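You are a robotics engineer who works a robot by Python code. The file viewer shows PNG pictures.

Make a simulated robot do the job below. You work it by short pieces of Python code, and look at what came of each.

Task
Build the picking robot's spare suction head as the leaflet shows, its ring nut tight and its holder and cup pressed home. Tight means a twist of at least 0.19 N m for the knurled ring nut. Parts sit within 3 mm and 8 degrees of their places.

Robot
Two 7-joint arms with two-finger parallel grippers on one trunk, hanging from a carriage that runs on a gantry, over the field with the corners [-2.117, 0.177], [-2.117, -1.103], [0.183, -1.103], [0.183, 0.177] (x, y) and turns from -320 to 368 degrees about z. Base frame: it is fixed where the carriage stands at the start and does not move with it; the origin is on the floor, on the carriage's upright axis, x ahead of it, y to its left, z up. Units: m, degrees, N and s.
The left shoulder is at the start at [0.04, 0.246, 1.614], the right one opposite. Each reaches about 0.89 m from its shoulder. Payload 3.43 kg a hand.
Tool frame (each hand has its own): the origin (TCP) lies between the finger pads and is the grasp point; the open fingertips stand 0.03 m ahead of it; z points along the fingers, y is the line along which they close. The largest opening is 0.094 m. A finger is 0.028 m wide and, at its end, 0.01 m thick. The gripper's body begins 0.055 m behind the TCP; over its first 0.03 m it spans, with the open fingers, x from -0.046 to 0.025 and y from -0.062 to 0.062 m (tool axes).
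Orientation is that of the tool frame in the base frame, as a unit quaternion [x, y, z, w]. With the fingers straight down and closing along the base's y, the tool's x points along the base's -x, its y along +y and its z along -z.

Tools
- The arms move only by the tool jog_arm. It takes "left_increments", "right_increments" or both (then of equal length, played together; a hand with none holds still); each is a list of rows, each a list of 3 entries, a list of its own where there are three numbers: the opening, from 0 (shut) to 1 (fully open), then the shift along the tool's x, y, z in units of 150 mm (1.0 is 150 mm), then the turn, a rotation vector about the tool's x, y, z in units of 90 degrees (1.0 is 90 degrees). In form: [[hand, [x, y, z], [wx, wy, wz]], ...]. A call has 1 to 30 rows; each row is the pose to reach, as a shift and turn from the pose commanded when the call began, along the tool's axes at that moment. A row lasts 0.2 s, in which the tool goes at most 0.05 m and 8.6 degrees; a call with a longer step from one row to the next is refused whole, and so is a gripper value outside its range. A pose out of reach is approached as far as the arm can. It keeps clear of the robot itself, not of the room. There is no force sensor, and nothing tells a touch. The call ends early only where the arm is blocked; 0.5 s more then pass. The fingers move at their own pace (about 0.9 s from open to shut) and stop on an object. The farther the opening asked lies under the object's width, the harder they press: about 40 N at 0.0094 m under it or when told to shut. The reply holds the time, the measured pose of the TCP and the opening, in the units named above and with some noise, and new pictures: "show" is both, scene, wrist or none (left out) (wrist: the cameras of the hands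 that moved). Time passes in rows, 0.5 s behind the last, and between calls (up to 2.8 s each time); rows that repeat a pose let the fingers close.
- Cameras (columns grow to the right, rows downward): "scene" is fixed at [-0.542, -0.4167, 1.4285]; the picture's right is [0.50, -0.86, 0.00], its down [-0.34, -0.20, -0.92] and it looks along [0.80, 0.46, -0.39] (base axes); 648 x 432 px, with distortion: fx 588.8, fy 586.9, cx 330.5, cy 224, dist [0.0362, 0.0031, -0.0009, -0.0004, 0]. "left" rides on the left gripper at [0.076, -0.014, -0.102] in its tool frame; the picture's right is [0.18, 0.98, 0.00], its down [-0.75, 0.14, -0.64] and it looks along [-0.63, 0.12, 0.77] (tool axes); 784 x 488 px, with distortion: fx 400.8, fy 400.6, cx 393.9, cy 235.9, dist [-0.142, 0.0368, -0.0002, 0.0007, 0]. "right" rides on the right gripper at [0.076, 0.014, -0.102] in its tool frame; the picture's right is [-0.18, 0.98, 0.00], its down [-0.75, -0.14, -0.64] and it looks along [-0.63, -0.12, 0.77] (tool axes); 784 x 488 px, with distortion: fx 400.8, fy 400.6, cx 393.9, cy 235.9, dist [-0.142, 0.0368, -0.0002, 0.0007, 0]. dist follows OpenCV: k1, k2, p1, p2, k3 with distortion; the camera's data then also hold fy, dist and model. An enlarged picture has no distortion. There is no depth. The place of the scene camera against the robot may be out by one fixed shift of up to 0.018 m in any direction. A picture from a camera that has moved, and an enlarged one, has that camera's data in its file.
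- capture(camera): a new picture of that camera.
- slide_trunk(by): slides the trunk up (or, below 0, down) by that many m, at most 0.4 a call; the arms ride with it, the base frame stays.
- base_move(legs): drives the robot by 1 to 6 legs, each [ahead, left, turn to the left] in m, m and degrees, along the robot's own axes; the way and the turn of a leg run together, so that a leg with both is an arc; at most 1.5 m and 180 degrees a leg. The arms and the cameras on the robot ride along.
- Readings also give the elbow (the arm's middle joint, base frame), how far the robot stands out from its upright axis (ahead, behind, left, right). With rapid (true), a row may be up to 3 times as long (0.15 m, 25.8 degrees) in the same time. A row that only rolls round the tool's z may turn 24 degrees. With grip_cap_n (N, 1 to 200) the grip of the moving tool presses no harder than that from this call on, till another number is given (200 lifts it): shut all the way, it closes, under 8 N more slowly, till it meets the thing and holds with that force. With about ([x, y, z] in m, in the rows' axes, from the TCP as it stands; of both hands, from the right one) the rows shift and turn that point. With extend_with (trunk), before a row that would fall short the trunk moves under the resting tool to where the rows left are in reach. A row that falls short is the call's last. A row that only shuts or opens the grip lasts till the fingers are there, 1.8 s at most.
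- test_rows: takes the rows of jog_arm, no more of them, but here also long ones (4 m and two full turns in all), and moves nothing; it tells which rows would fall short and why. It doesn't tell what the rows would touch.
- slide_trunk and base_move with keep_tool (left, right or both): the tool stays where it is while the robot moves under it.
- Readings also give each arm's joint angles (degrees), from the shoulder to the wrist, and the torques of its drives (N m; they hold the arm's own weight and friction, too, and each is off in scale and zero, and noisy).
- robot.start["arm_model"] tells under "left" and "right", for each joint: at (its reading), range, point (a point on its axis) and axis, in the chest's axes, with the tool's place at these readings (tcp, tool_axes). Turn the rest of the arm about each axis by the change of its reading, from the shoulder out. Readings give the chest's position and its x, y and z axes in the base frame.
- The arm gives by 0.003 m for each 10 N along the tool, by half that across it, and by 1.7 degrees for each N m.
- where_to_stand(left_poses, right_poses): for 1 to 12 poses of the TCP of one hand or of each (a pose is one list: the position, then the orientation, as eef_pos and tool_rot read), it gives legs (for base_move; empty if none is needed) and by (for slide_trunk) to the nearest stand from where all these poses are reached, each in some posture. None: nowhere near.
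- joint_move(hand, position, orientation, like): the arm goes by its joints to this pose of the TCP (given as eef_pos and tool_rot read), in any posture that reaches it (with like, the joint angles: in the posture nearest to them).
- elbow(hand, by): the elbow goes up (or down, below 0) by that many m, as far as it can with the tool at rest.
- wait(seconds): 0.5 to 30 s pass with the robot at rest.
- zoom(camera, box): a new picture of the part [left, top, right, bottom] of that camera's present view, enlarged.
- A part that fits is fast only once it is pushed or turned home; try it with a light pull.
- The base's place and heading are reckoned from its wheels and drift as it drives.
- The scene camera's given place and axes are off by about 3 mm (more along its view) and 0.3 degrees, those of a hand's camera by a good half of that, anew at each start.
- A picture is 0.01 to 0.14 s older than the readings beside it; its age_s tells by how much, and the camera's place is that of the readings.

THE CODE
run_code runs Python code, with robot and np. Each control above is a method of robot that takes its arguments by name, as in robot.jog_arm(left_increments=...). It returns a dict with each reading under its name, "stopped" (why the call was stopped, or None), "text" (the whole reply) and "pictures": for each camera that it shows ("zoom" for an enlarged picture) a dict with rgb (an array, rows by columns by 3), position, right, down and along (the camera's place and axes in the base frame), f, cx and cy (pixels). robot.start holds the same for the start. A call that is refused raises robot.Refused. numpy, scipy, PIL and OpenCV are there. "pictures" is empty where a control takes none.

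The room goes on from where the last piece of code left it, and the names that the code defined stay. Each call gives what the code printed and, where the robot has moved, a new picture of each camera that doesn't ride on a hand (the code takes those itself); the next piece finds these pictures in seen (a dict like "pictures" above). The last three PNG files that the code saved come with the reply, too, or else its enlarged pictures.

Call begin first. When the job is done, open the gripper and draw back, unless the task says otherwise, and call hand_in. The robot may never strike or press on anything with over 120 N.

Request:
begin()

```text
The code runs in /workdir/runs/start0.
time: 0.0
left_eef_pos: [0.243, 0.2109, 1.1743]
left_tool_rot: [0.0, 1.0, -0.001, 0.001]
left_grip_width: 0.0942
left_joint angles: [-31.3, 5.7, -9.0, 135.6, 0.6, -103.8, 10.1]
left_joint torques: [-0.06, 0.46, -0.75, 8.08, -0.06, -0.04, -0.06]
left_elbow: [-0.1078, 0.2749, 1.3099]
right_eef_pos: [0.5012, -0.0173, 1.1496]
right_tool_rot: [0.0, 1.0, 0.0, 0.0]
right_grip_width: 0.094
right_joint angles: [19.5, -9.3, -25.0, 78.1, 0.8, -99.7, 25.8]
right_joint torques: [15.01, -6.02, -0.63, 8.02, -0.23, -0.2, 0.01]
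right_elbow: [0.1831, -0.1808, 1.3122]
trunk travel left (down, up): [-0.767, 0.014]
robot x, y, heading: [-0.0049, 0.0017, 0.2]
stands out: [0.553, 0.179, 0.333, 0.312]
chest position: [0.0011, 0.0001, 1.6132]
chest axes: [[1.0, 0.0, 0.0], [0.0, 1.0, 0.0], [0.0, 0.0, 1.0]]
at 0 s; pictures: scene
```

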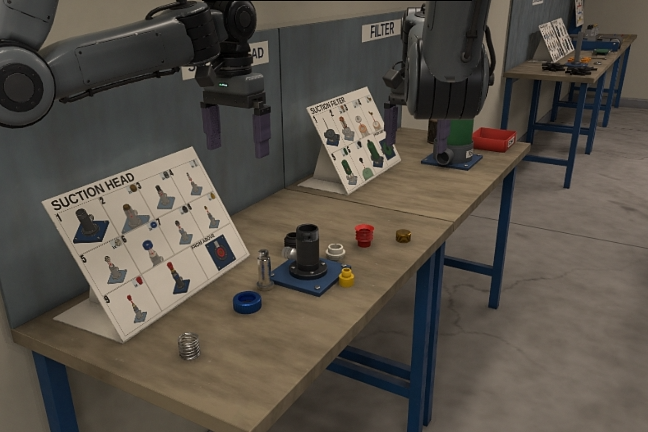

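```python
import json
print({k:(v if k not in('pictures','arm_model') else None) for k,v in robot.start.items()})
print(json.dumps(robot.start['arm_model']))
print({k:v for k,v in robot.start['pictures']['scene'].items() if k!='rgb'})
r=robot.zoom(camera='scene',box=[30,135,270,345])
print(r['text'])
r2=robot.zoom(camera='scene',box=[220,200,430,330])
```

```text
{'stopped': None, 'text': 'time: 0.0\nleft_eef_pos: [0.243, 0.2109, 1.1743]\nleft_tool_rot: [0.0, 1.0, -0.001, 0.001]\nleft_grip_width: 0.0942\nleft_joint angles: [-31.3, 5.7, -9.0, 135.6, 0.6, -103.8, 10.1]\nleft_joint torques: [-0.06, 0.46, -0.75, 8.08, -0.06, -0.04, -0.06]\nleft_elbow: [-0.1078, 0.2749, 1.3099]\nright_eef_pos: [0.5012, -0.0173, 1.1496]\nright_tool_rot: [0.0, 1.0, 0.0, 0.0]\nright_grip_width: 0.094\nright_joint angles: [19.5, -9.3, -25.0, 78.1, 0.8, -99.7, 25.8]\nright_joint torques: [15.01, -6.02, -0.63, 8.02, -0.23, -0.2, 0.01]\nright_elbow: [0.1831, -0.1808, 1.3122]\ntrunk travel left (down, up): [-0.767, 0.014]\nrobot x, y, heading: [-0.0049, 0.0017, 0.2]\nstands out: [0.553, 0.179, 0.333, 0.312]\nchest position: [0.0011, 0.0001, 1.6132]\nchest axes: [[1.0, 0.0, 0.0], [0.0, 1.0, 0.0], [0.0, 0.0, 1.0]]', 'time': 0.0, 'left_eef_pos': [0.243, 0.2109, 1.1743], 'left_tool_rot': [0.0, 1.0, -0.001, 0.001], 'left_grip_width': 0.0942, 'left_joint angles': [-31.3, 5.7, -9.0, 135.6, 0.6, -103.8, 10.1], 'left_joint torques': [-0.06, 0.46, -0.75, 8.08, -0.06, -0.04, -0.06], 'left_elbow': [-0.1078, 0.2749, 1.3099], 'right_eef_pos': [0.5012, -0.0173, 1.1496], 'right_tool_rot': [0.0, 1.0, 0.0, 0.0], 'right_grip_width': 0.094, 'right_joint angles': [19.5, -9.3, -25.0, 78.1, 0.8, -99.7, 25.8], 'right_joint torques': [15.01, -6.02, -0.63, 8.02, -0.23, -0.2, 0.01], 'right_elbow': [0.1831, -0.1808, 1.3122], 'trunk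 travel left (down, up)': [-0.767, 0.014], 'robot x, y, heading': [-0.0049, 0.0017, 0.2], 'stands out': [0.553, 0.179, 0.333, 0.312], 'chest position': [0.0011, 0.0001, 1.6132], 'chest axes': [[1.0, 0.0, 0.0], [0.0, 1.0, 0.0], [0.0, 0.0, 1.0]], 'pictures': None, 'arm_model': None}
{"left": {"at": [-31.31, 5.71, -9.03, 135.58, 0.56, -103.81, 10.13], "range": [[-66.0, 170.0], [-23.0, 147.0], [-147.0, 147.0], [2.0, 144.0], [-84.0, 84.0], [-115.0, 115.0], [-172.0, 172.0]], "point": [[0.04, 0.1732, 0.0], [0.04, 0.2462, 0.0], [-0.0126, 0.2563, -0.0864], [-0.109, 0.275, -0.3045], [0.1684, 0.2226, -0.2673], [0.2431, 0.2093, -0.2486], [0.2431, 0.2093, -0.3036]], "axis": [[0.0, -1.0, 0.0], [0.8544, 0.0, -0.5196], [0.517, -0.0995, 0.8502], [-0.1852, -0.9827, -0.0024], [-0.235, 0.0419, 0.9711], [-0.1759, -0.9844, -0.0001], [0.0, -0.0001, 1.0]], "slides": [false, false, false, false, false, false, false], "tcp": [0.2431, 0.2093, -0.4386], "tool_axes": [[-1.0, 0.0, 0.0], [0.0, 1.0, 0.0001], [0.0, 0.0001, -1.0]]}, "right": {"at": [19.5, -9.34, -25.0, 78.13, 0.8, -99.67, 25.8], "range": [[-66.0, 170.0], [-23.0, 147.0], [-147.0, 147.0], [2.0, 144.0], [-84.0, 84.0], [-115.0, 115.0], [-172.0, 172.0]], "point": [[0.04, -0.1732, 0.0], [0.04, -0.2462, 0.0], [0.0735, -0.2297, -0.0945], [0.1776, -0.1781, -0.3036], [0.4318, -0.0509, -0.2869], [0.5012, -0.0174, -0.2738], [0.5012, -0.0174, -0.3288]], "axis": [[0.0, -1.0, 0.0], [-0.9427, 0.0, -0.3338], [0.3293, 0.1624, -0.9301], [0.4474, -0.8943, 0.0023], [0.1512, 0.0731, -0.9858], [0.4351, -0.9004, 0.0], [0.0, 0.0, -1.0]], "slides": [false, false, false, false, false, false, false], "tcp": [0.5012, -0.0174, -0.4638], "tool_axes": [[-1.0, 0.0001, 0.0], [0.0001, 1.0, 0.0], [0.0, 0.0, -1.0]]}}
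{'position': array([-0.542 , -0.4167,  1.4285]), 'right': array([ 0.5025, -0.8646,  0.    ]), 'down': array([-0.3386, -0.1968, -0.9201]), 'along': array([ 0.7955,  0.4624, -0.3917]), 'f': 588.8, 'cx': 330.5, 'cy': 224.0, 'fy': 586.9, 'dist': array([ 0.0362,  0.0031, -0.0009, -0.0004,  0.    ]), 'model': 'radial', 'age_s': 0.05}
2.07 times; it has an f, cx and cy of its own
at 0 s; pictures: 002_zoom.png, 003_zoom.png
```

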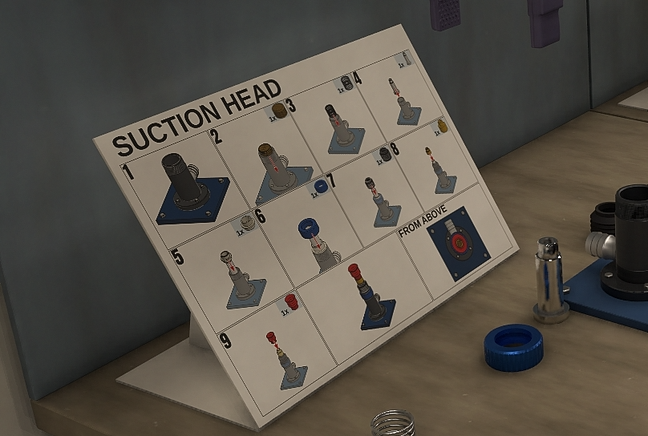

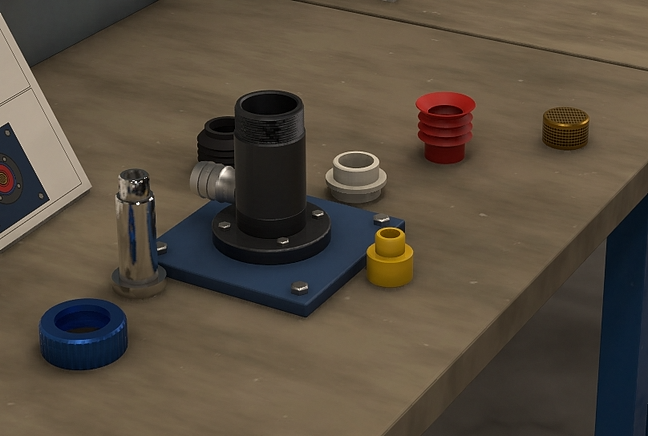

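```python
from PIL import Image
import cv2
def save(im,name,scale=1):
    im=Image.fromarray(np.asarray(im).astype('uint8'))
    if scale!=1: im=im.resize((int(im.width*scale),int(im.height*scale)),Image.LANCZOS)
    im.save(name)
a=robot.capture(camera='left'); b=robot.capture(camera='right')
save(a['pictures']['left']['rgb'],'l.png'); save(b['pictures']['right']['rgb'],'r.png')
print({k:v for k,v in a['pictures']['left'].items() if k!='rgb'})
z=robot.zoom(camera='scene',box=[60,165,168,270])
save(z['pictures']['zoom']['rgb'],'z.png',1.5)
```

```text
{'position': array([0.168 , 0.1944, 1.2776]), 'right': array([-1.843e-01,  9.829e-01,  5.000e-04]), 'down': array([0.7536, 0.141 , 0.642 ]), 'along': array([ 0.6309,  0.1186, -0.7667]), 'f': 400.8, 'cx': 393.9, 'cy': 235.9, 'fy': 400.6, 'dist': array([-0.142 ,  0.0368, -0.0002,  0.0007,  0.    ]), 'model': 'radial', 'age_s': 0.029}
at 0 s; pictures: l.png, r.png, z.png
```

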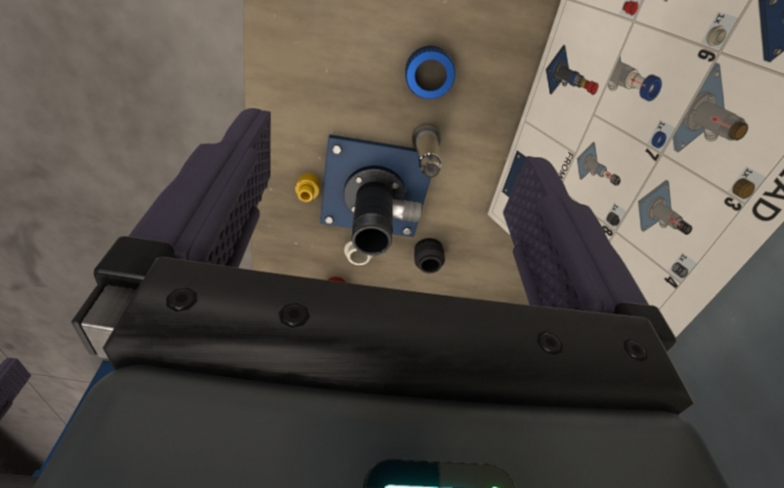

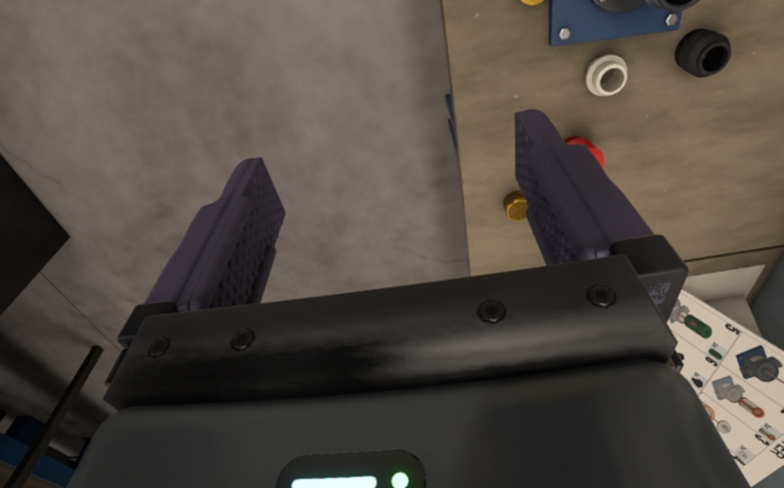

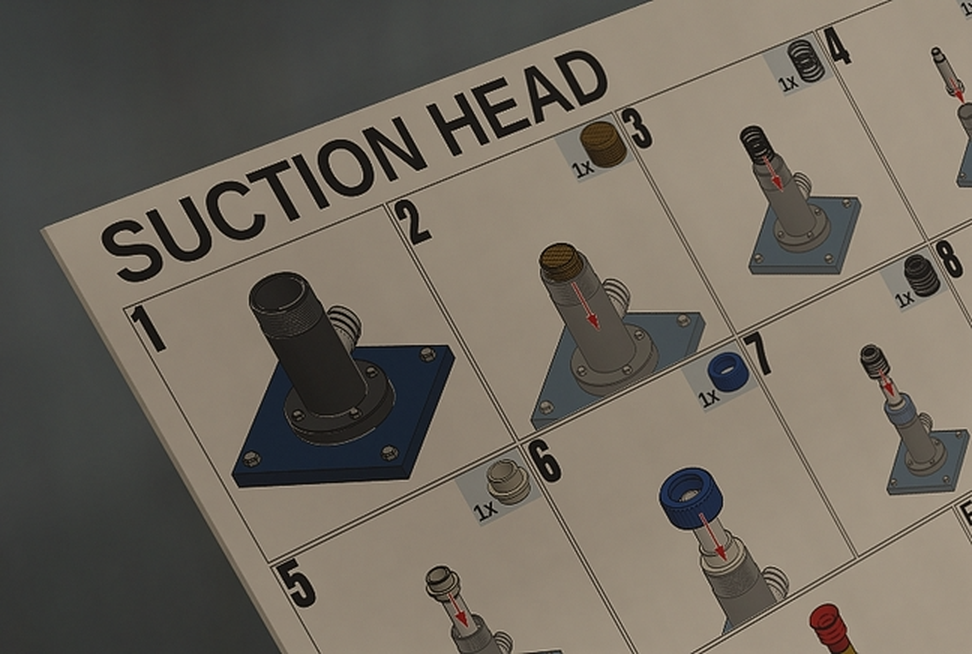

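```python
def Kd(p):
    K=np.array([[p['f'],0,p['cx']],[0,p.get('fy',p['f']),p['cy']],[0,0,1]],float)
    d=np.array(p.get('dist',np.zeros(5)),float) if p.get('dist') is not None else np.zeros(5)
    return K,d
def Rc(p): return np.array([p['right'],p['down'],p['along']],float)
def ray(p,uv):
    K,d=Kd(p)
    n=cv2.undistortPointsIter(np.array(uv,float).reshape(-1,1,2),K,d,None,None,(cv2.TERM_CRITERIA_COUNT|cv2.TERM_CRITERIA_EPS,50,1e-9)).reshape(-1,2)
    v=np.c_[n,np.ones(len(n))]@Rc(p)
    v/=np.linalg.norm(v,axis=1)[:,None]
    return v if np.ndim(uv)>1 else v[0]
def proj(p,X):
    K,d=Kd(p)
    Xc=(np.array(X,float).reshape(-1,3)-p['position'])@Rc(p).T
    uv=cv2.projectPoints(Xc,np.zeros(3),np.zeros(3),K,d)[0].reshape(-1,2)
    return uv if np.ndim(X)>1 else uv[0]
def onz(p,uv,z):
    v=ray(p,uv); o=np.array(p['position'])
    if v.ndim==1: return o+v*(z-o[2])/v[2]
    return o+v*((z-o[2])/v[:,2])[:,None]
def tri(obs):
    A=np.zeros((3,3));b=np.zeros(3)
    for p,uv in obs:
        v=ray(p,uv);M=np.eye(3)-np.outer(v,v);A+=M;b+=M@p['position']
    X=np.linalg.solve(A,b)
    return X,[np.round(proj(p,X)-uv,1) for p,uv in obs]
S0=robot.start['pictures']['scene']; L0=a['pictures']['left']; R0=b['pictures']['right']
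print(z['pictures']['zoom'].keys(), {k:v for k,v in z['pictures']['zoom'].items() if k!='rgb'})
print('ring',tri([(S0,(247,297)),(L0,(430,74))]))
print('bodytop',tri([(S0,(307.5,228)),(L0,(372.5,238))]))
print('yellow',tri([(S0,(346.5,269)),(L0,(305,192))]))
print('white',tri([(S0,(335.5,247)),(R0,(609,78))]))
zs=[]
for y0 in range(140,340,60):
    for x0 in range(35,250,96):
        zs.append(robot.zoom(camera='scene',box=[x0,y0,x0+108,y0+72])['pictures']['zoom'])
# rectify
corn=np.array([[42.5,201.5],[192,147],[249,255],[123,342]],float)
rs=ray(S0,corn)
nn=(rs@Rc(S0).T); nn=nn[:,:2]/nn[:,2:]
W,H=2000,1414
Hm=cv2.getPerspectiveTransform(np.float32([[0,0],[W,0],[W,H],[0,H]]),np.float32(nn))
gx,gy=np.meshgrid(np.arange(W),np.arange(H))
q=np.stack([gx,gy,np.ones_like(gx)],-1).astype(float)@Hm.T
q=q/q[...,2:]
dirs=q@Rc(S0)
out=np.zeros((H,W,3),np.uint8)
for p in zs:
    c=dirs@Rc(p).T
    u=(p['f']*c[...,0]/c[...,2]+p['cx']).astype('float32'); v=(p.get('fy',p['f'])*c[...,1]/c[...,2]+p['cy']).astype('float32')
    h,w=p['rgb'].shape[:2]
    m=(u>1)&(u<w-2)&(v>1)&(v<h-2)
    im=cv2.remap(p['rgb'],u,v,cv2.INTER_CUBIC)
    out[m]=im[m]
out=np.clip(out*1.5,0,255)
save(out[:760],'leaf1.png');save(out[520:],'leaf2.png')
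```

```text
dict_keys(['position', 'right', 'down', 'along', 'f', 'cx', 'cy', 'age_s', 'rgb']) {'position': array([-0.542 , -0.4167,  1.4285]), 'right': array([ 0.5025, -0.8646,  0.    ]), 'down': array([-0.3386, -0.1968, -0.9201]), 'along': array([ 0.7955,  0.4624, -0.3917]), 'f': 2447.2, 'cx': 1217.9, 'cy': 244.7, 'age_s': 0.05}
ring (array([0.3012344 , 0.26775923, 0.80677654]), [array([ 3. , -0.5]), array([ 4.7, -2.9])])
bodytop (array([0.4746393 , 0.22914955, 0.90905812]), [array([ 1.6, -1. ]), array([ 2.6, -2.6])])
yellow (array([0.48088906, 0.13375338, 0.82773745]), [array([ 1.2, -0.8]), array([ 1.7, -1.8])])
white (array([0.6044904 , 0.22465236, 0.80393741]), [array([3.8, 1.3]), array([ 8.8, -3.1])])
at 0 s; pictures: leaf1.png, leaf2.png
```

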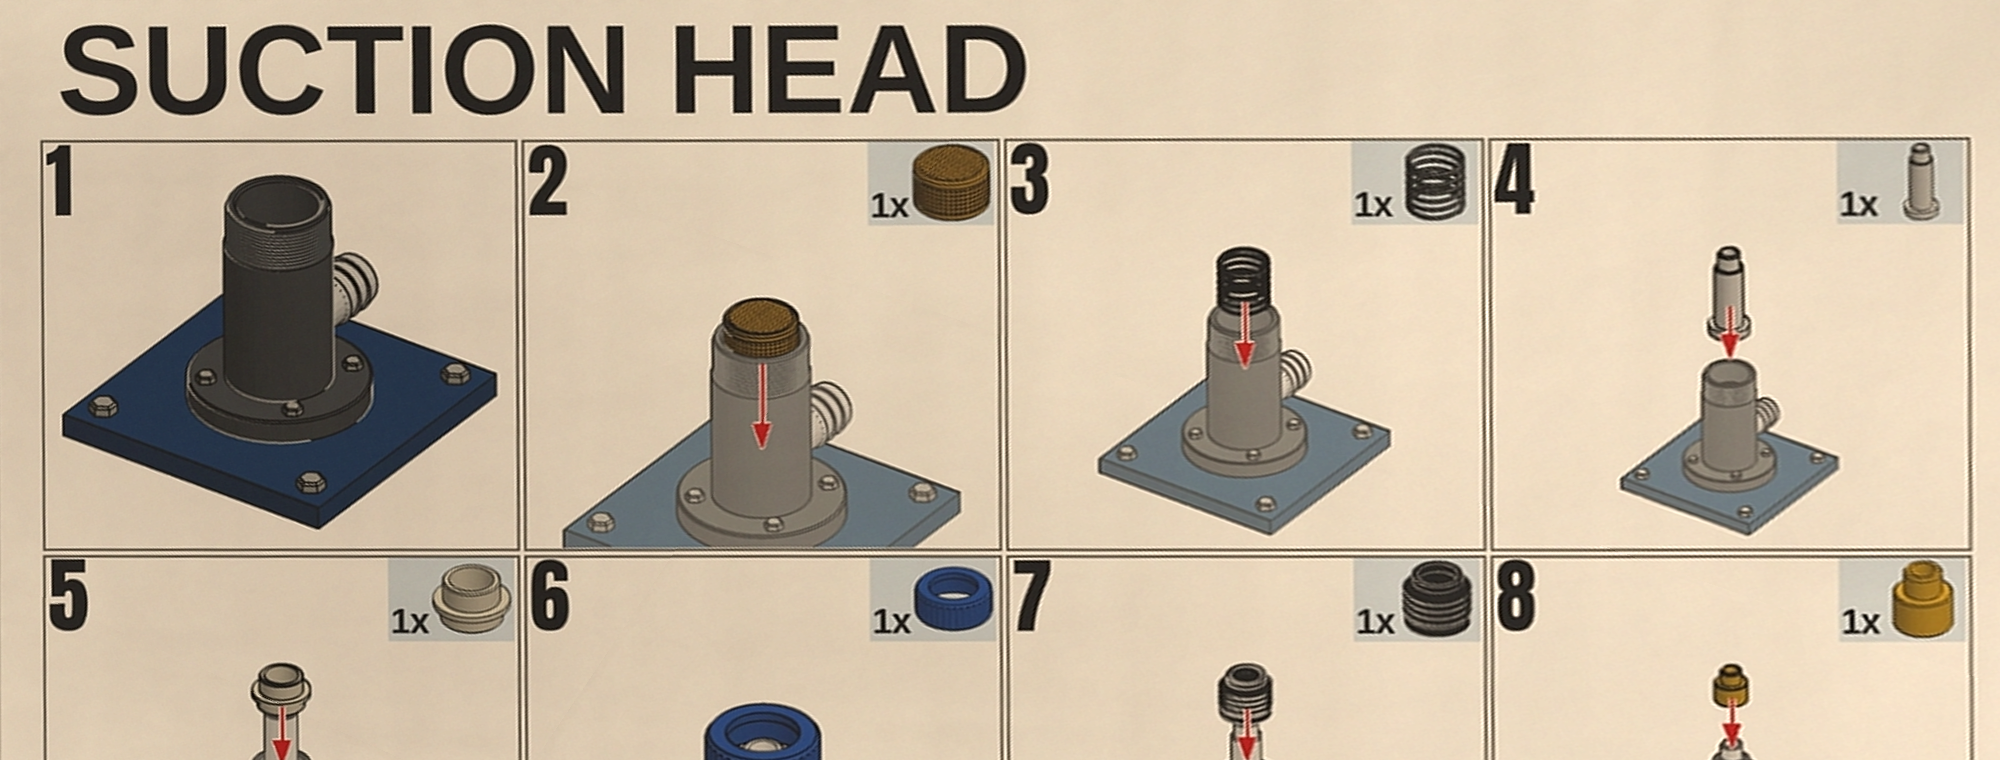

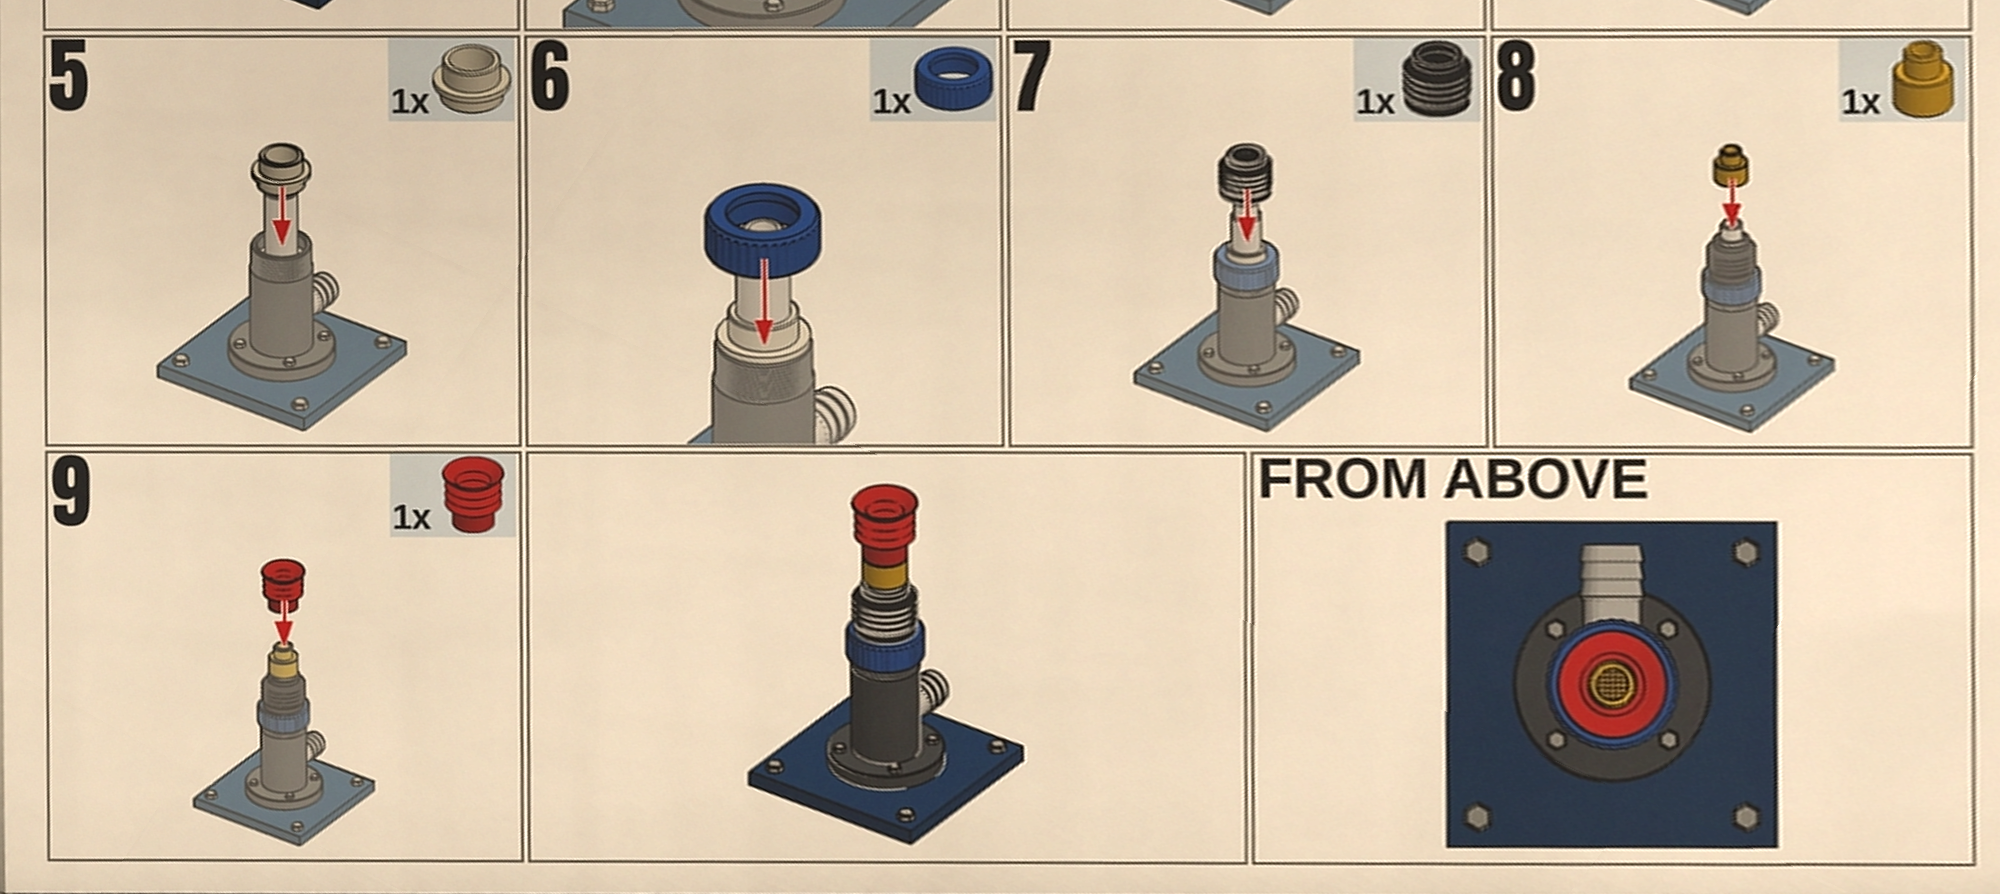

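```python
def zoom(cam,box): return robot.zoom(camera=cam,box=[int(round(x)) for x in box])['pictures']['zoom']
def zc(cam,c,w=108):
    W,H=(648,432) if cam=='scene' else (784,488)
    h=w*H/W
    x0=min(max(c[0]-w/2,0),W-w); y0=min(max(c[1]-h/2,0),H-h)
    return zoom(cam,[x0,y0,x0+w,y0+h])
Z={}
for n,c in dict(A=(300,250),B=(370,245),C=(255,285),D=(190,345),E=(320,270),F=(400,237)).items():
    Z[n]=zc('scene',c)
br=lambda im,g=1.6:np.clip(im.astype(float)*g,0,255)
save(br(np.vstack([np.hstack([Z['A']['rgb'],Z['B']['rgb']]),np.hstack([Z['C']['rgb'],Z['D']['rgb']])])),'p.png',1.5)
save(out[1120-520+400-70:1414,700:1100],'leaf3.png',3)
save(np.hstack([out[540:970,60:1000]]),'leaf4.png',2)
```

```text
at 0 s; pictures: p.png, leaf3.png, leaf4.png
```

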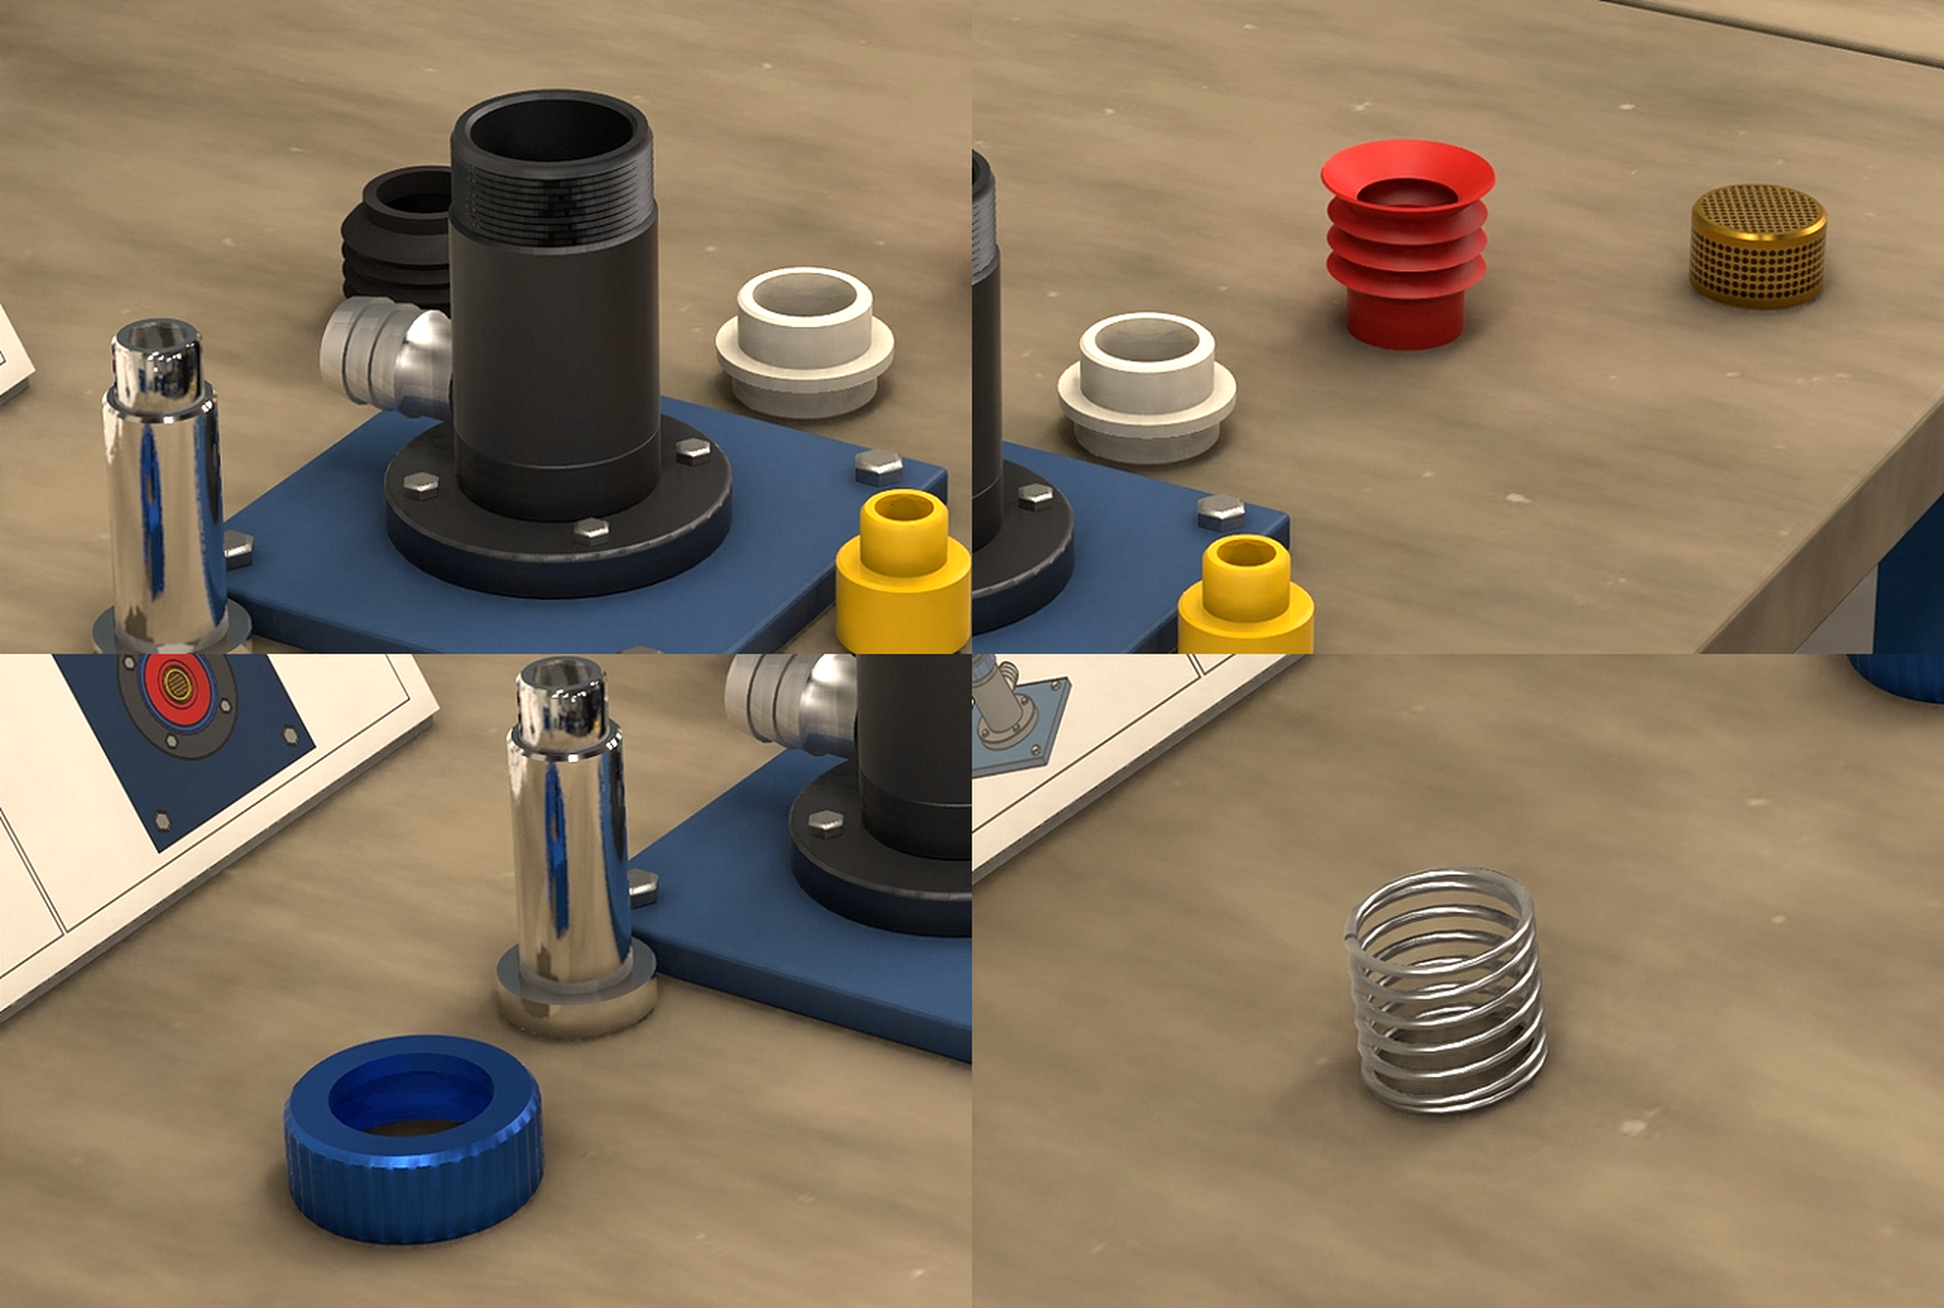

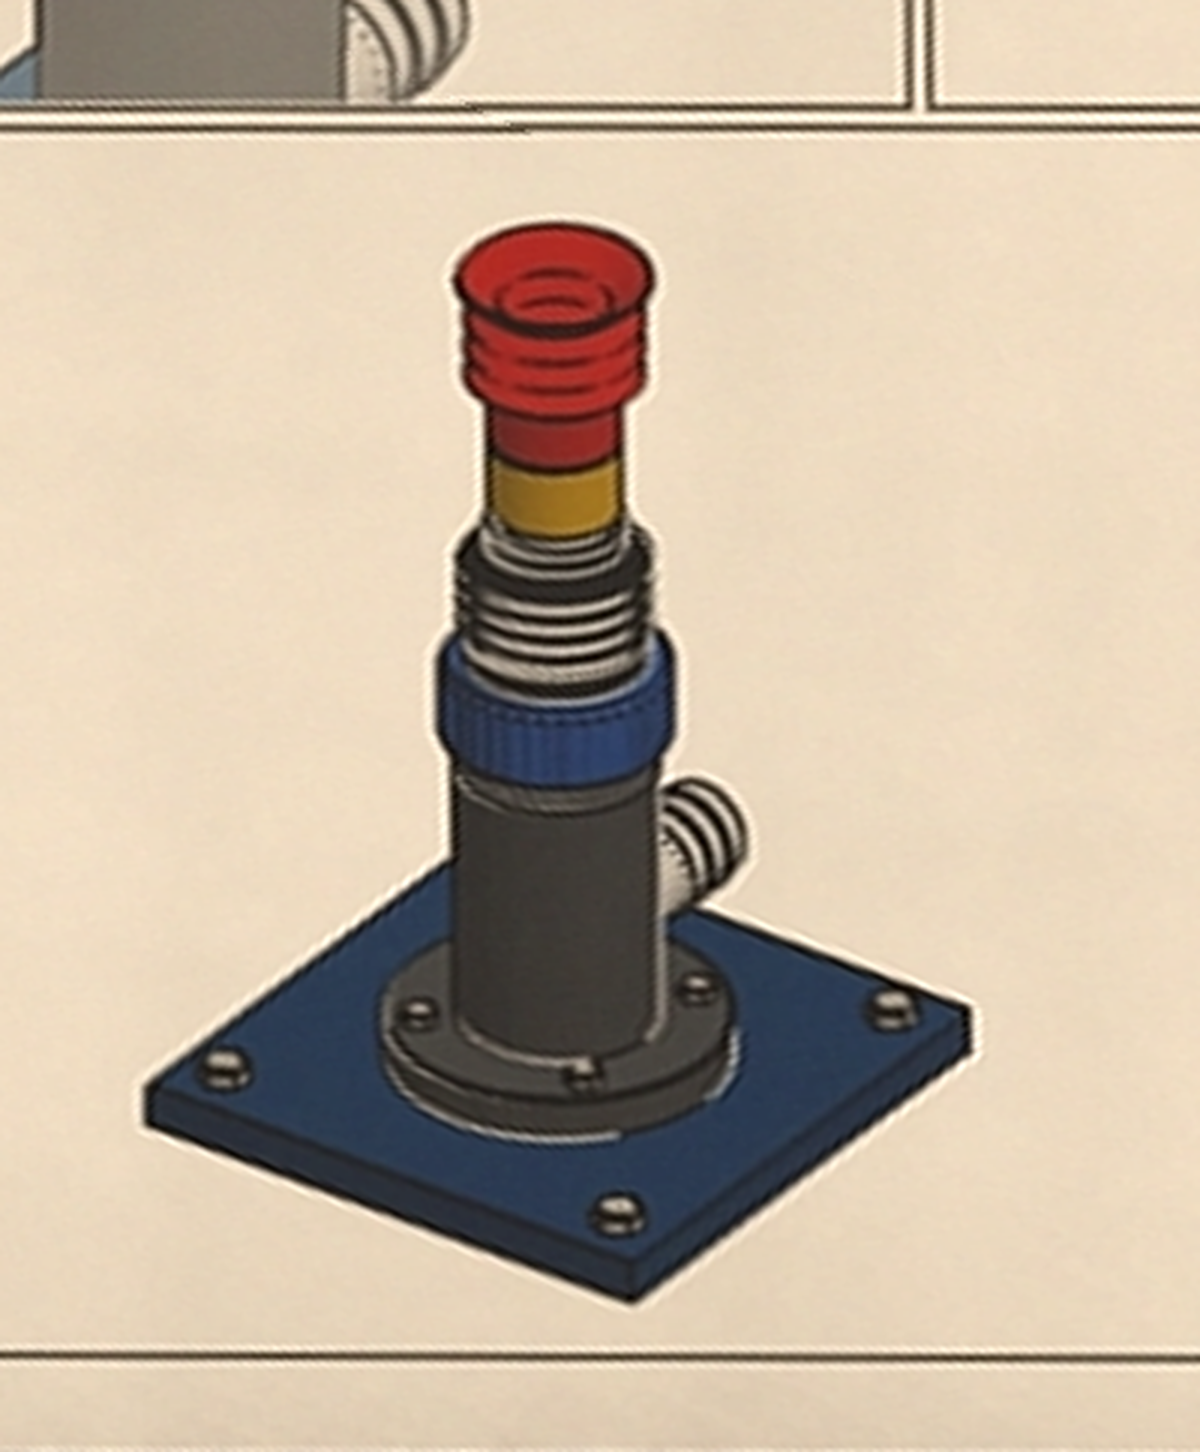

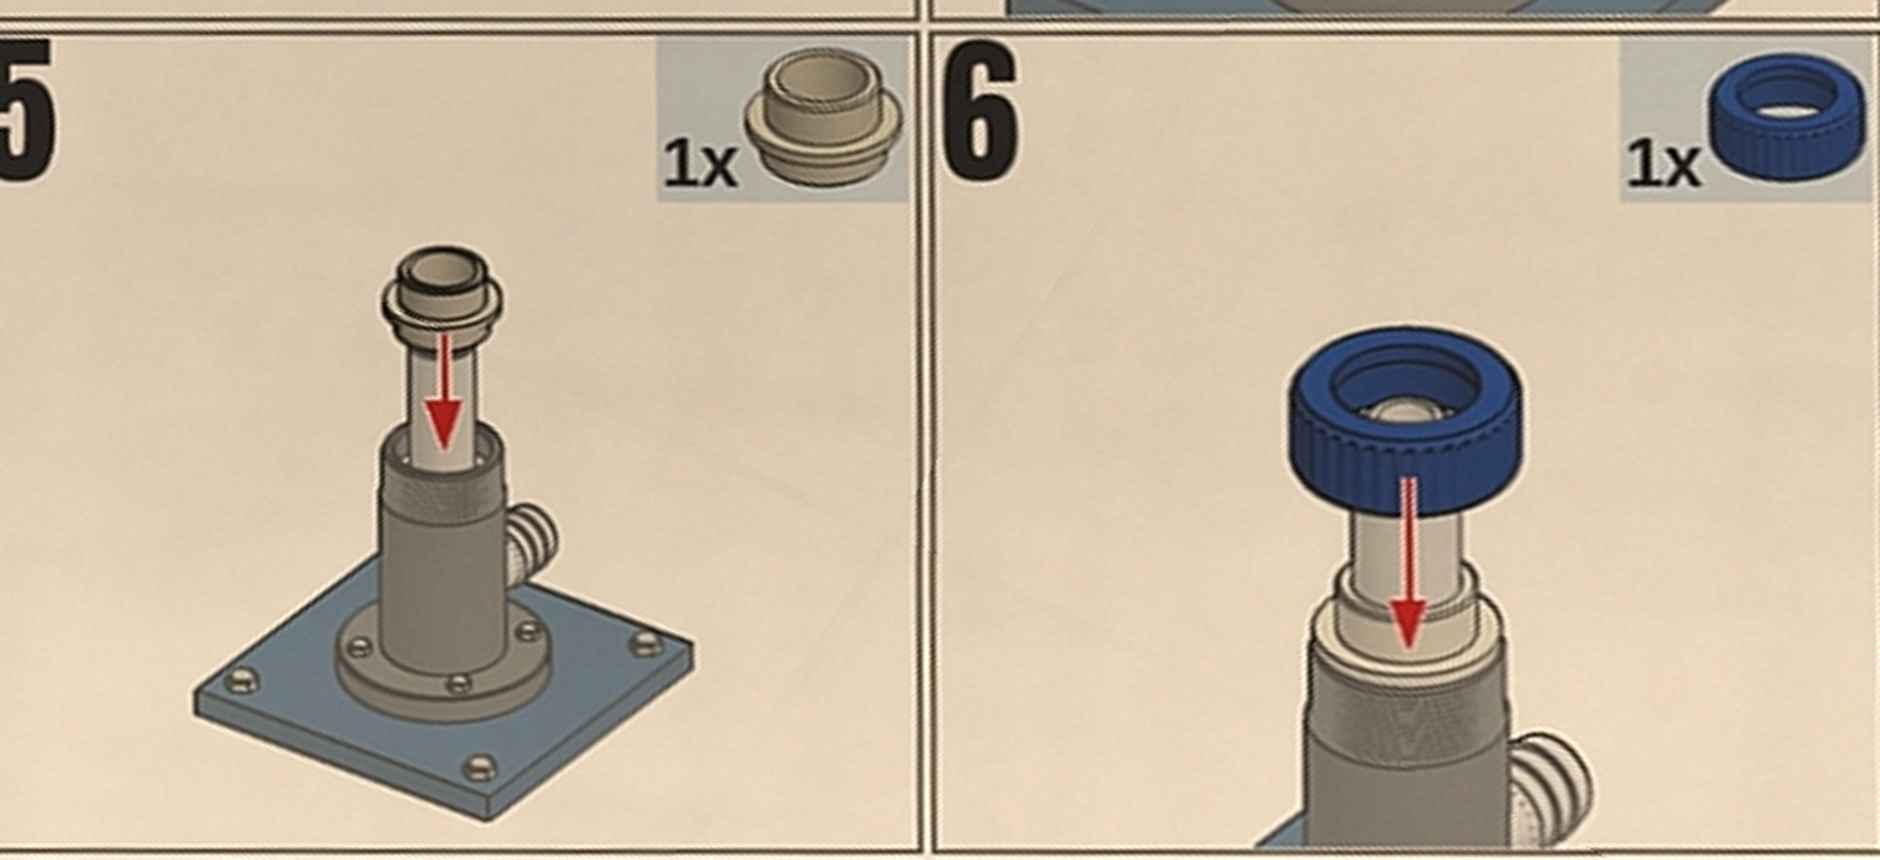

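```python
zl=zc('left',(375,190),170); zr=zc('right',(630,60),200)
save(br(zl['rgb'],1.3),'zl.png',1.5); save(br(zr['rgb'],1.3),'zr.png',1.5); save(br(Z['E']['rgb']),'zs.png',1.5)
for n,uv in dict(spring=(189,355),ring=(247,306),rod=(265,288),body=(309,270),yellow=(347,283),white=(336,258),red=(364,243),filt=(403,239),leafR=(249,255),leafL=(123,342),edge1=(290,430),edge2=(440,240)).items():
    print(n,np.round(onz(S0,uv,0.79),3))
```

```text
spring [0.1   0.253 0.79 ]
ring [0.289 0.268 0.79 ]
rod [0.37 0.28 0.79]
body [0.491 0.242 0.79 ]
yellow [0.481 0.135 0.79 ]
white [0.578 0.219 0.79 ]
red [0.69 0.2  0.79]
filt [0.763 0.123 0.79 ]
leafR [0.485 0.412 0.79 ]
leafL [0.07  0.388 0.79 ]
edge1 [ 0.033 -0.011  0.79 ]
edge2 [0.806 0.037 0.79 ]
at 0 s; pictures: zl.png, zr.png, zs.png
```

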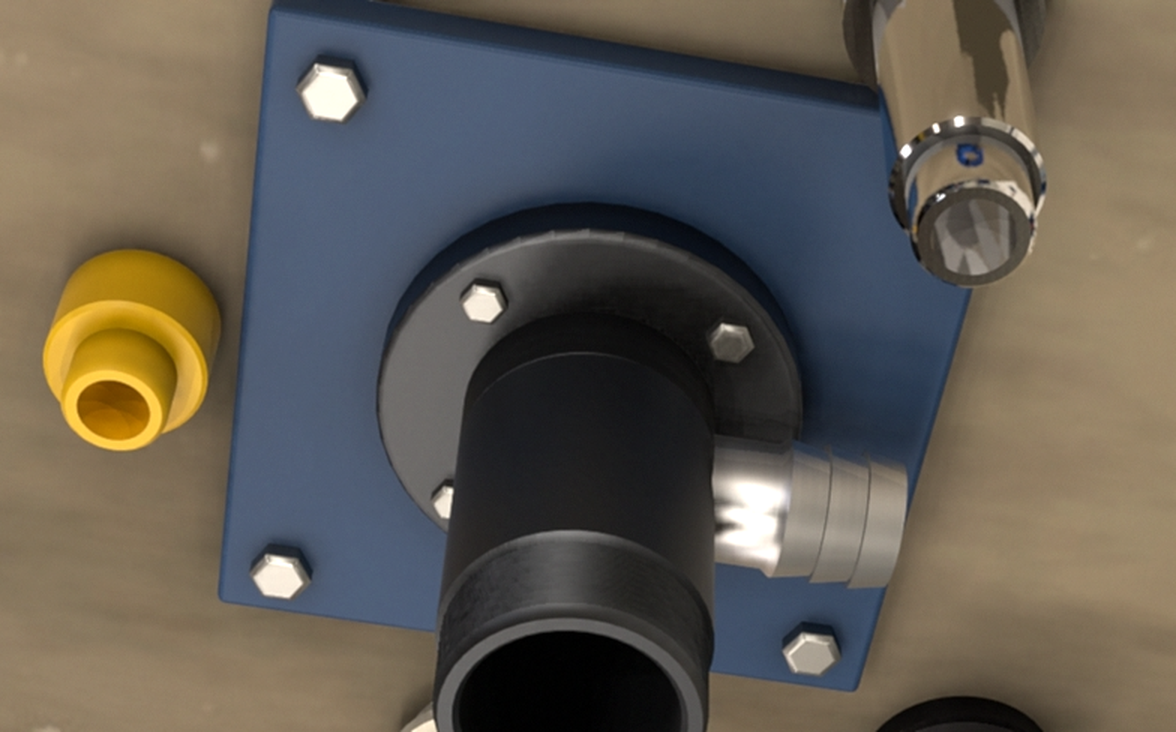

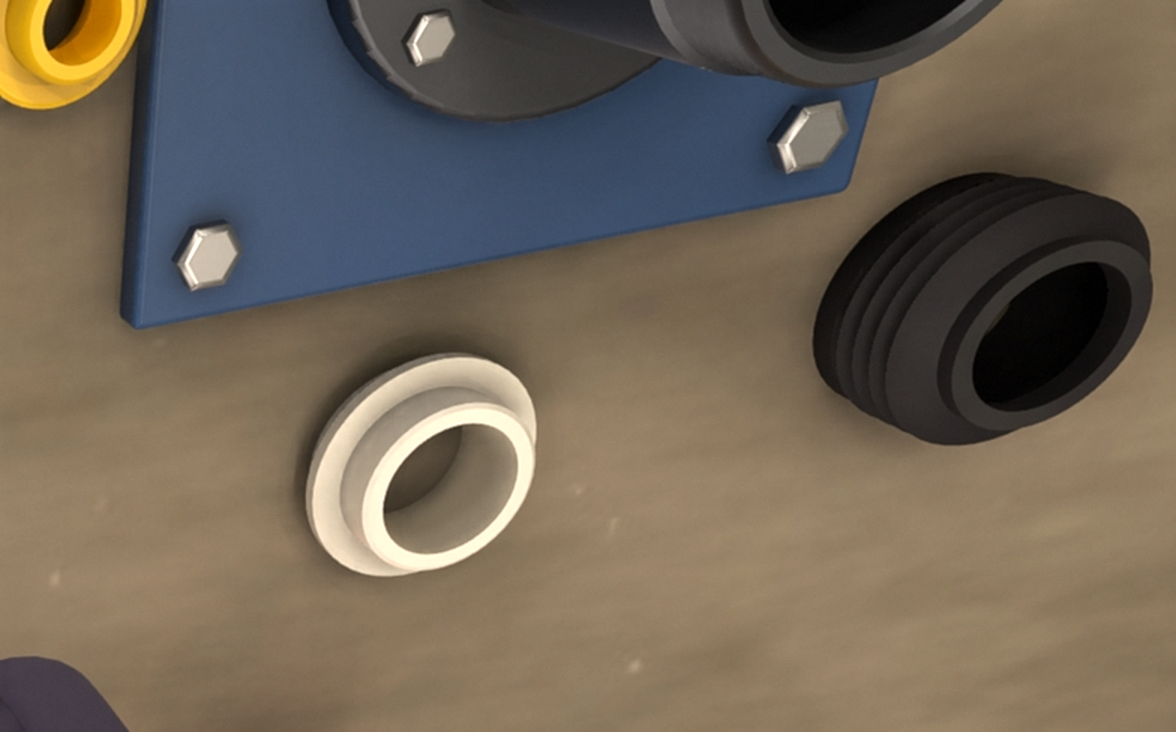

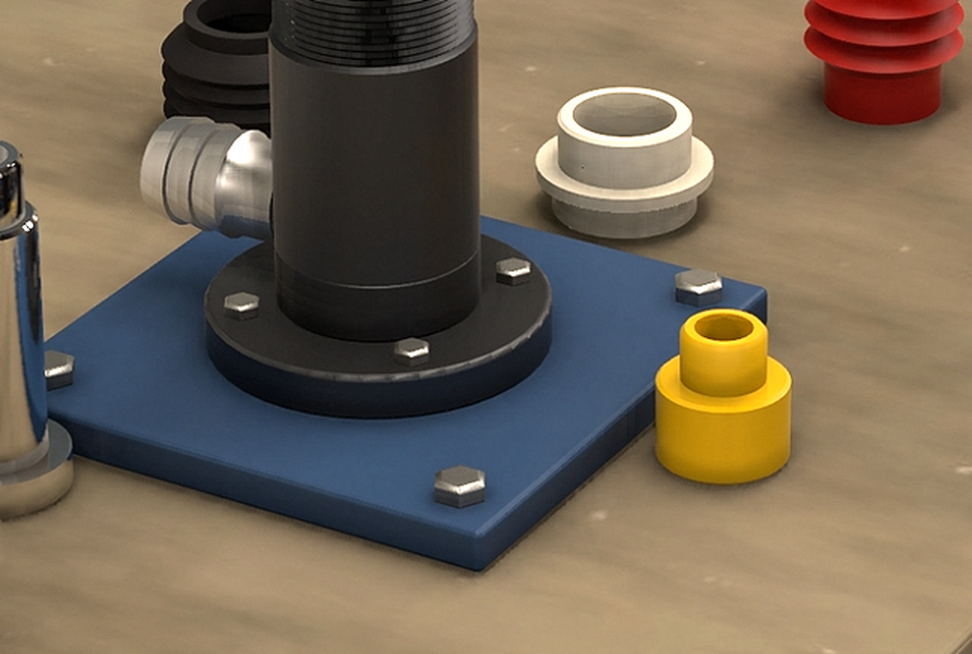

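```python
from scipy.spatial.transform import Rotation as Rot
s=lambda u,v,k=1.5:((u+.5)/k-.5,(v+.5)/k-.5)
print('b1',tri([(zl,s(279,576)),(zr,s(209,257))]))
print('b2',tri([(zl,s(811,654)),(zr,s(812,136))]))
print('b3',tri([(zl,s(449,499)),(zr,s(431,39))]))
X1=tri([(zl,s(279,576)),(zr,s(209,257))])[0]
print(proj(Z['E'],X1)*1.5,(699,280))
X3=onz(zl,s(330,93),X1[2]);print(X3,proj(Z['E'],X3)*1.5,(460,477))
q=[0,1,0,0]
P=[[0.1,0.25,0.82],[0.49,0.24,0.92],[0.49,0.24,1.12],[0.76,0.12,0.82],[0.69,0.2,0.82],[0.29,0.27,0.82]]
print(robot.where_to_stand(left_poses=[p+q for p in P])['text'])
```

```text
b1 (array([0.55436199, 0.16507316, 0.79127376]), [array([-2. , -2.5]), array([2.6, 1.8])])
b2 (array([0.55407528, 0.28749314, 0.79147103]), [array([-2.1, -3.2]), array([3.6, 2.3])])
b3 (array([0.51864464, 0.20037689, 0.80181881]), [array([-1.1, -1.4]), array([1.5, 1. ])])
[762.94621985 295.23820172] (699, 280)
[0.43287919 0.16582082 0.79127376] [523.97518895 491.54350207] (460, 477)
legs: [[0.1827, -0.15, 0.0]]
by: -0.4
at 0 s; pictures: scene
```

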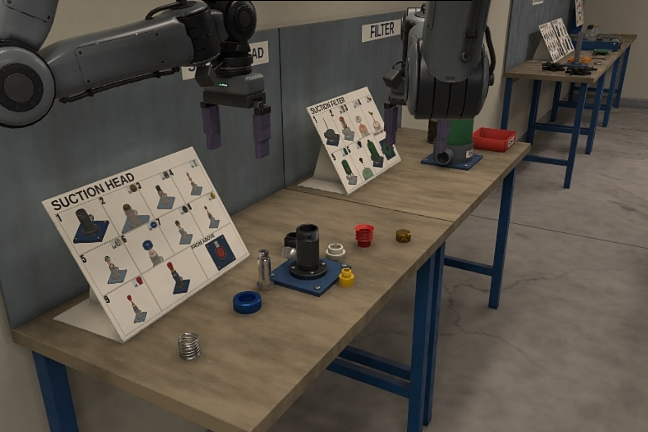

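```python
from scipy.optimize import least_squares
AM=robot.start['arm_model']
def fk(hand,q):
    m=AM[hand]; R=np.eye(3); t=np.zeros(3); pts=[]
    for i in range(7):
        ax=np.array(m['axis'][i]);ax=ax/np.linalg.norm(ax);p=np.array(m['point'][i])
        pts.append(R@p+t)
        Ri=Rot.from_rotvec(ax*np.radians(q[i]-m['at'][i])).as_matrix()
        t=t+R@(p-Ri@p); R=R@Ri
    return R@np.array(m['tcp'])+t, R@np.array(m['tool_axes']).T, np.array(pts)
def Rdown(yaw):
    return Rot.from_euler('z',yaw,degrees=True).as_matrix()@np.diag([-1.,1,-1])
def ik(hand,p,R,chest,q0=None):
    m=AM[hand];rg=np.array(m['range']);q0=np.array(m['at'] if q0 is None else q0,float)
    def f(q):
        pp,RR,_=fk(hand,q)
        return np.r_[(pp+chest-p)*1000,Rot.from_matrix(RR@R.T).as_rotvec()*300,(q-q0)*0.002]
    r=least_squares(f,np.clip(q0,rg[:,0]+1,rg[:,1]-1),bounds=(rg[:,0],rg[:,1]))
    return np.round(r.x),round(float(np.linalg.norm(r.fun[:6])),1),np.round(fk(hand,r.x)[2][3]+chest,2)
for cz in (1.5,1.4,1.3):
    print(cz)
    for p in [[0.11,0.25,0.82],[0.494,0.226,0.9],[0.494,0.226,1.12],[0.79,0.12,0.81],[0.71,0.2,0.83],[0.30,0.27,0.81]]:
        print(p,ik('left',np.array(p),Rdown(0),np.array([0.175,0,cz])))
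```

```text
1.5
[0.11, 0.25, 0.82] (array([-63.,  11.,  -9.,  99.,   4., -36.,  11.]), 0.0, array([-0.07,  0.3 ,  1.32]))
[0.494, 0.226, 0.9] (array([-18.,   1.,  -4., 100.,  -2., -83.,   6.]), 0.0, array([0.14, 0.25, 1.17]))
[0.494, 0.226, 1.12] (array([ -16.,    1.,   -4.,  133.,   -0., -115.,    4.]), 13.1, array([0.15, 0.25, 1.17]))
[0.79, 0.12, 0.81] (array([ 43.,  -8.,  -9.,  10.,  -0., -49.,  12.]), 63.2, array([0.47, 0.19, 1.28]))
[0.71, 0.2, 0.83] (array([ 30.,  -2.,  -5.,  31.,  -1., -61.,   7.]), 0.0, array([0.41, 0.23, 1.22]))
[0.3, 0.27, 0.81] (array([-41.,   5.,   1.,  98.,  -8., -56.,   9.]), 0.0, array([0.02, 0.28, 1.23]))
1.4
[0.11, 0.25, 0.82] (array([-66.,  43., -33., 120.,  23., -46.,  34.]), 0.0, array([-0.01,  0.46,  1.27]))
[0.494, 0.226, 0.9] (array([-19.,   1.,  -4., 117.,   0., -98.,   4.]), 0.0, array([0.13, 0.25, 1.07]))
[0.494, 0.226, 1.12] (array([ -18.,    1.,   -4.,  144.,   -0., -115.,    4.]), 77.5, array([0.14, 0.25, 1.07]))
[0.79, 0.12, 0.81] (array([ 50., -10.,  -8.,  10.,  -0., -60.,  12.]), 8.0, array([0.49, 0.19, 1.21]))
[0.71, 0.2, 0.83] (array([ 19.,  -2.,  -5.,  64.,  -2., -84.,   7.]), 0.0, array([0.36, 0.23, 1.09]))
[0.3, 0.27, 0.81] (array([-50.,  -1.,   7., 119., -13., -69.,   6.]), 0.0, array([-0.02,  0.24,  1.16]))
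1.3
[0.11, 0.25, 0.82] (array([-66.,  59., -51., 137.,  50., -50.,  26.]), 0.0, array([0.04, 0.52, 1.2 ]))
[0.494, 0.226, 0.9] (array([ -16.,    1.,   -4.,  131.,   -0., -115.,    4.]), 0.3, array([0.15, 0.25, 0.97]))
[0.494, 0.226, 1.12] (array([ -11.,    1.,   -4.,  144.,   -0., -115.,    4.]), 152.3, array([0.18, 0.25, 0.96]))
[0.79, 0.12, 0.81] (array([ 36.,  -8., -10.,  50.,   1., -87.,  12.]), 0.0, array([0.44, 0.2 , 1.05]))
[0.71, 0.2, 0.83] (array([  18.,   -2.,   -5.,   82.,   -1., -100.,    6.]), 0.0, array([0.35, 0.23, 0.99]))
[0.3, 0.27, 0.81] (array([-55., -14.,  10., 137.,  -4., -81., -13.]), 0.0, array([-0.04,  0.17,  1.09]))
at 0 s; pictures: none, as the robot has not moved
```

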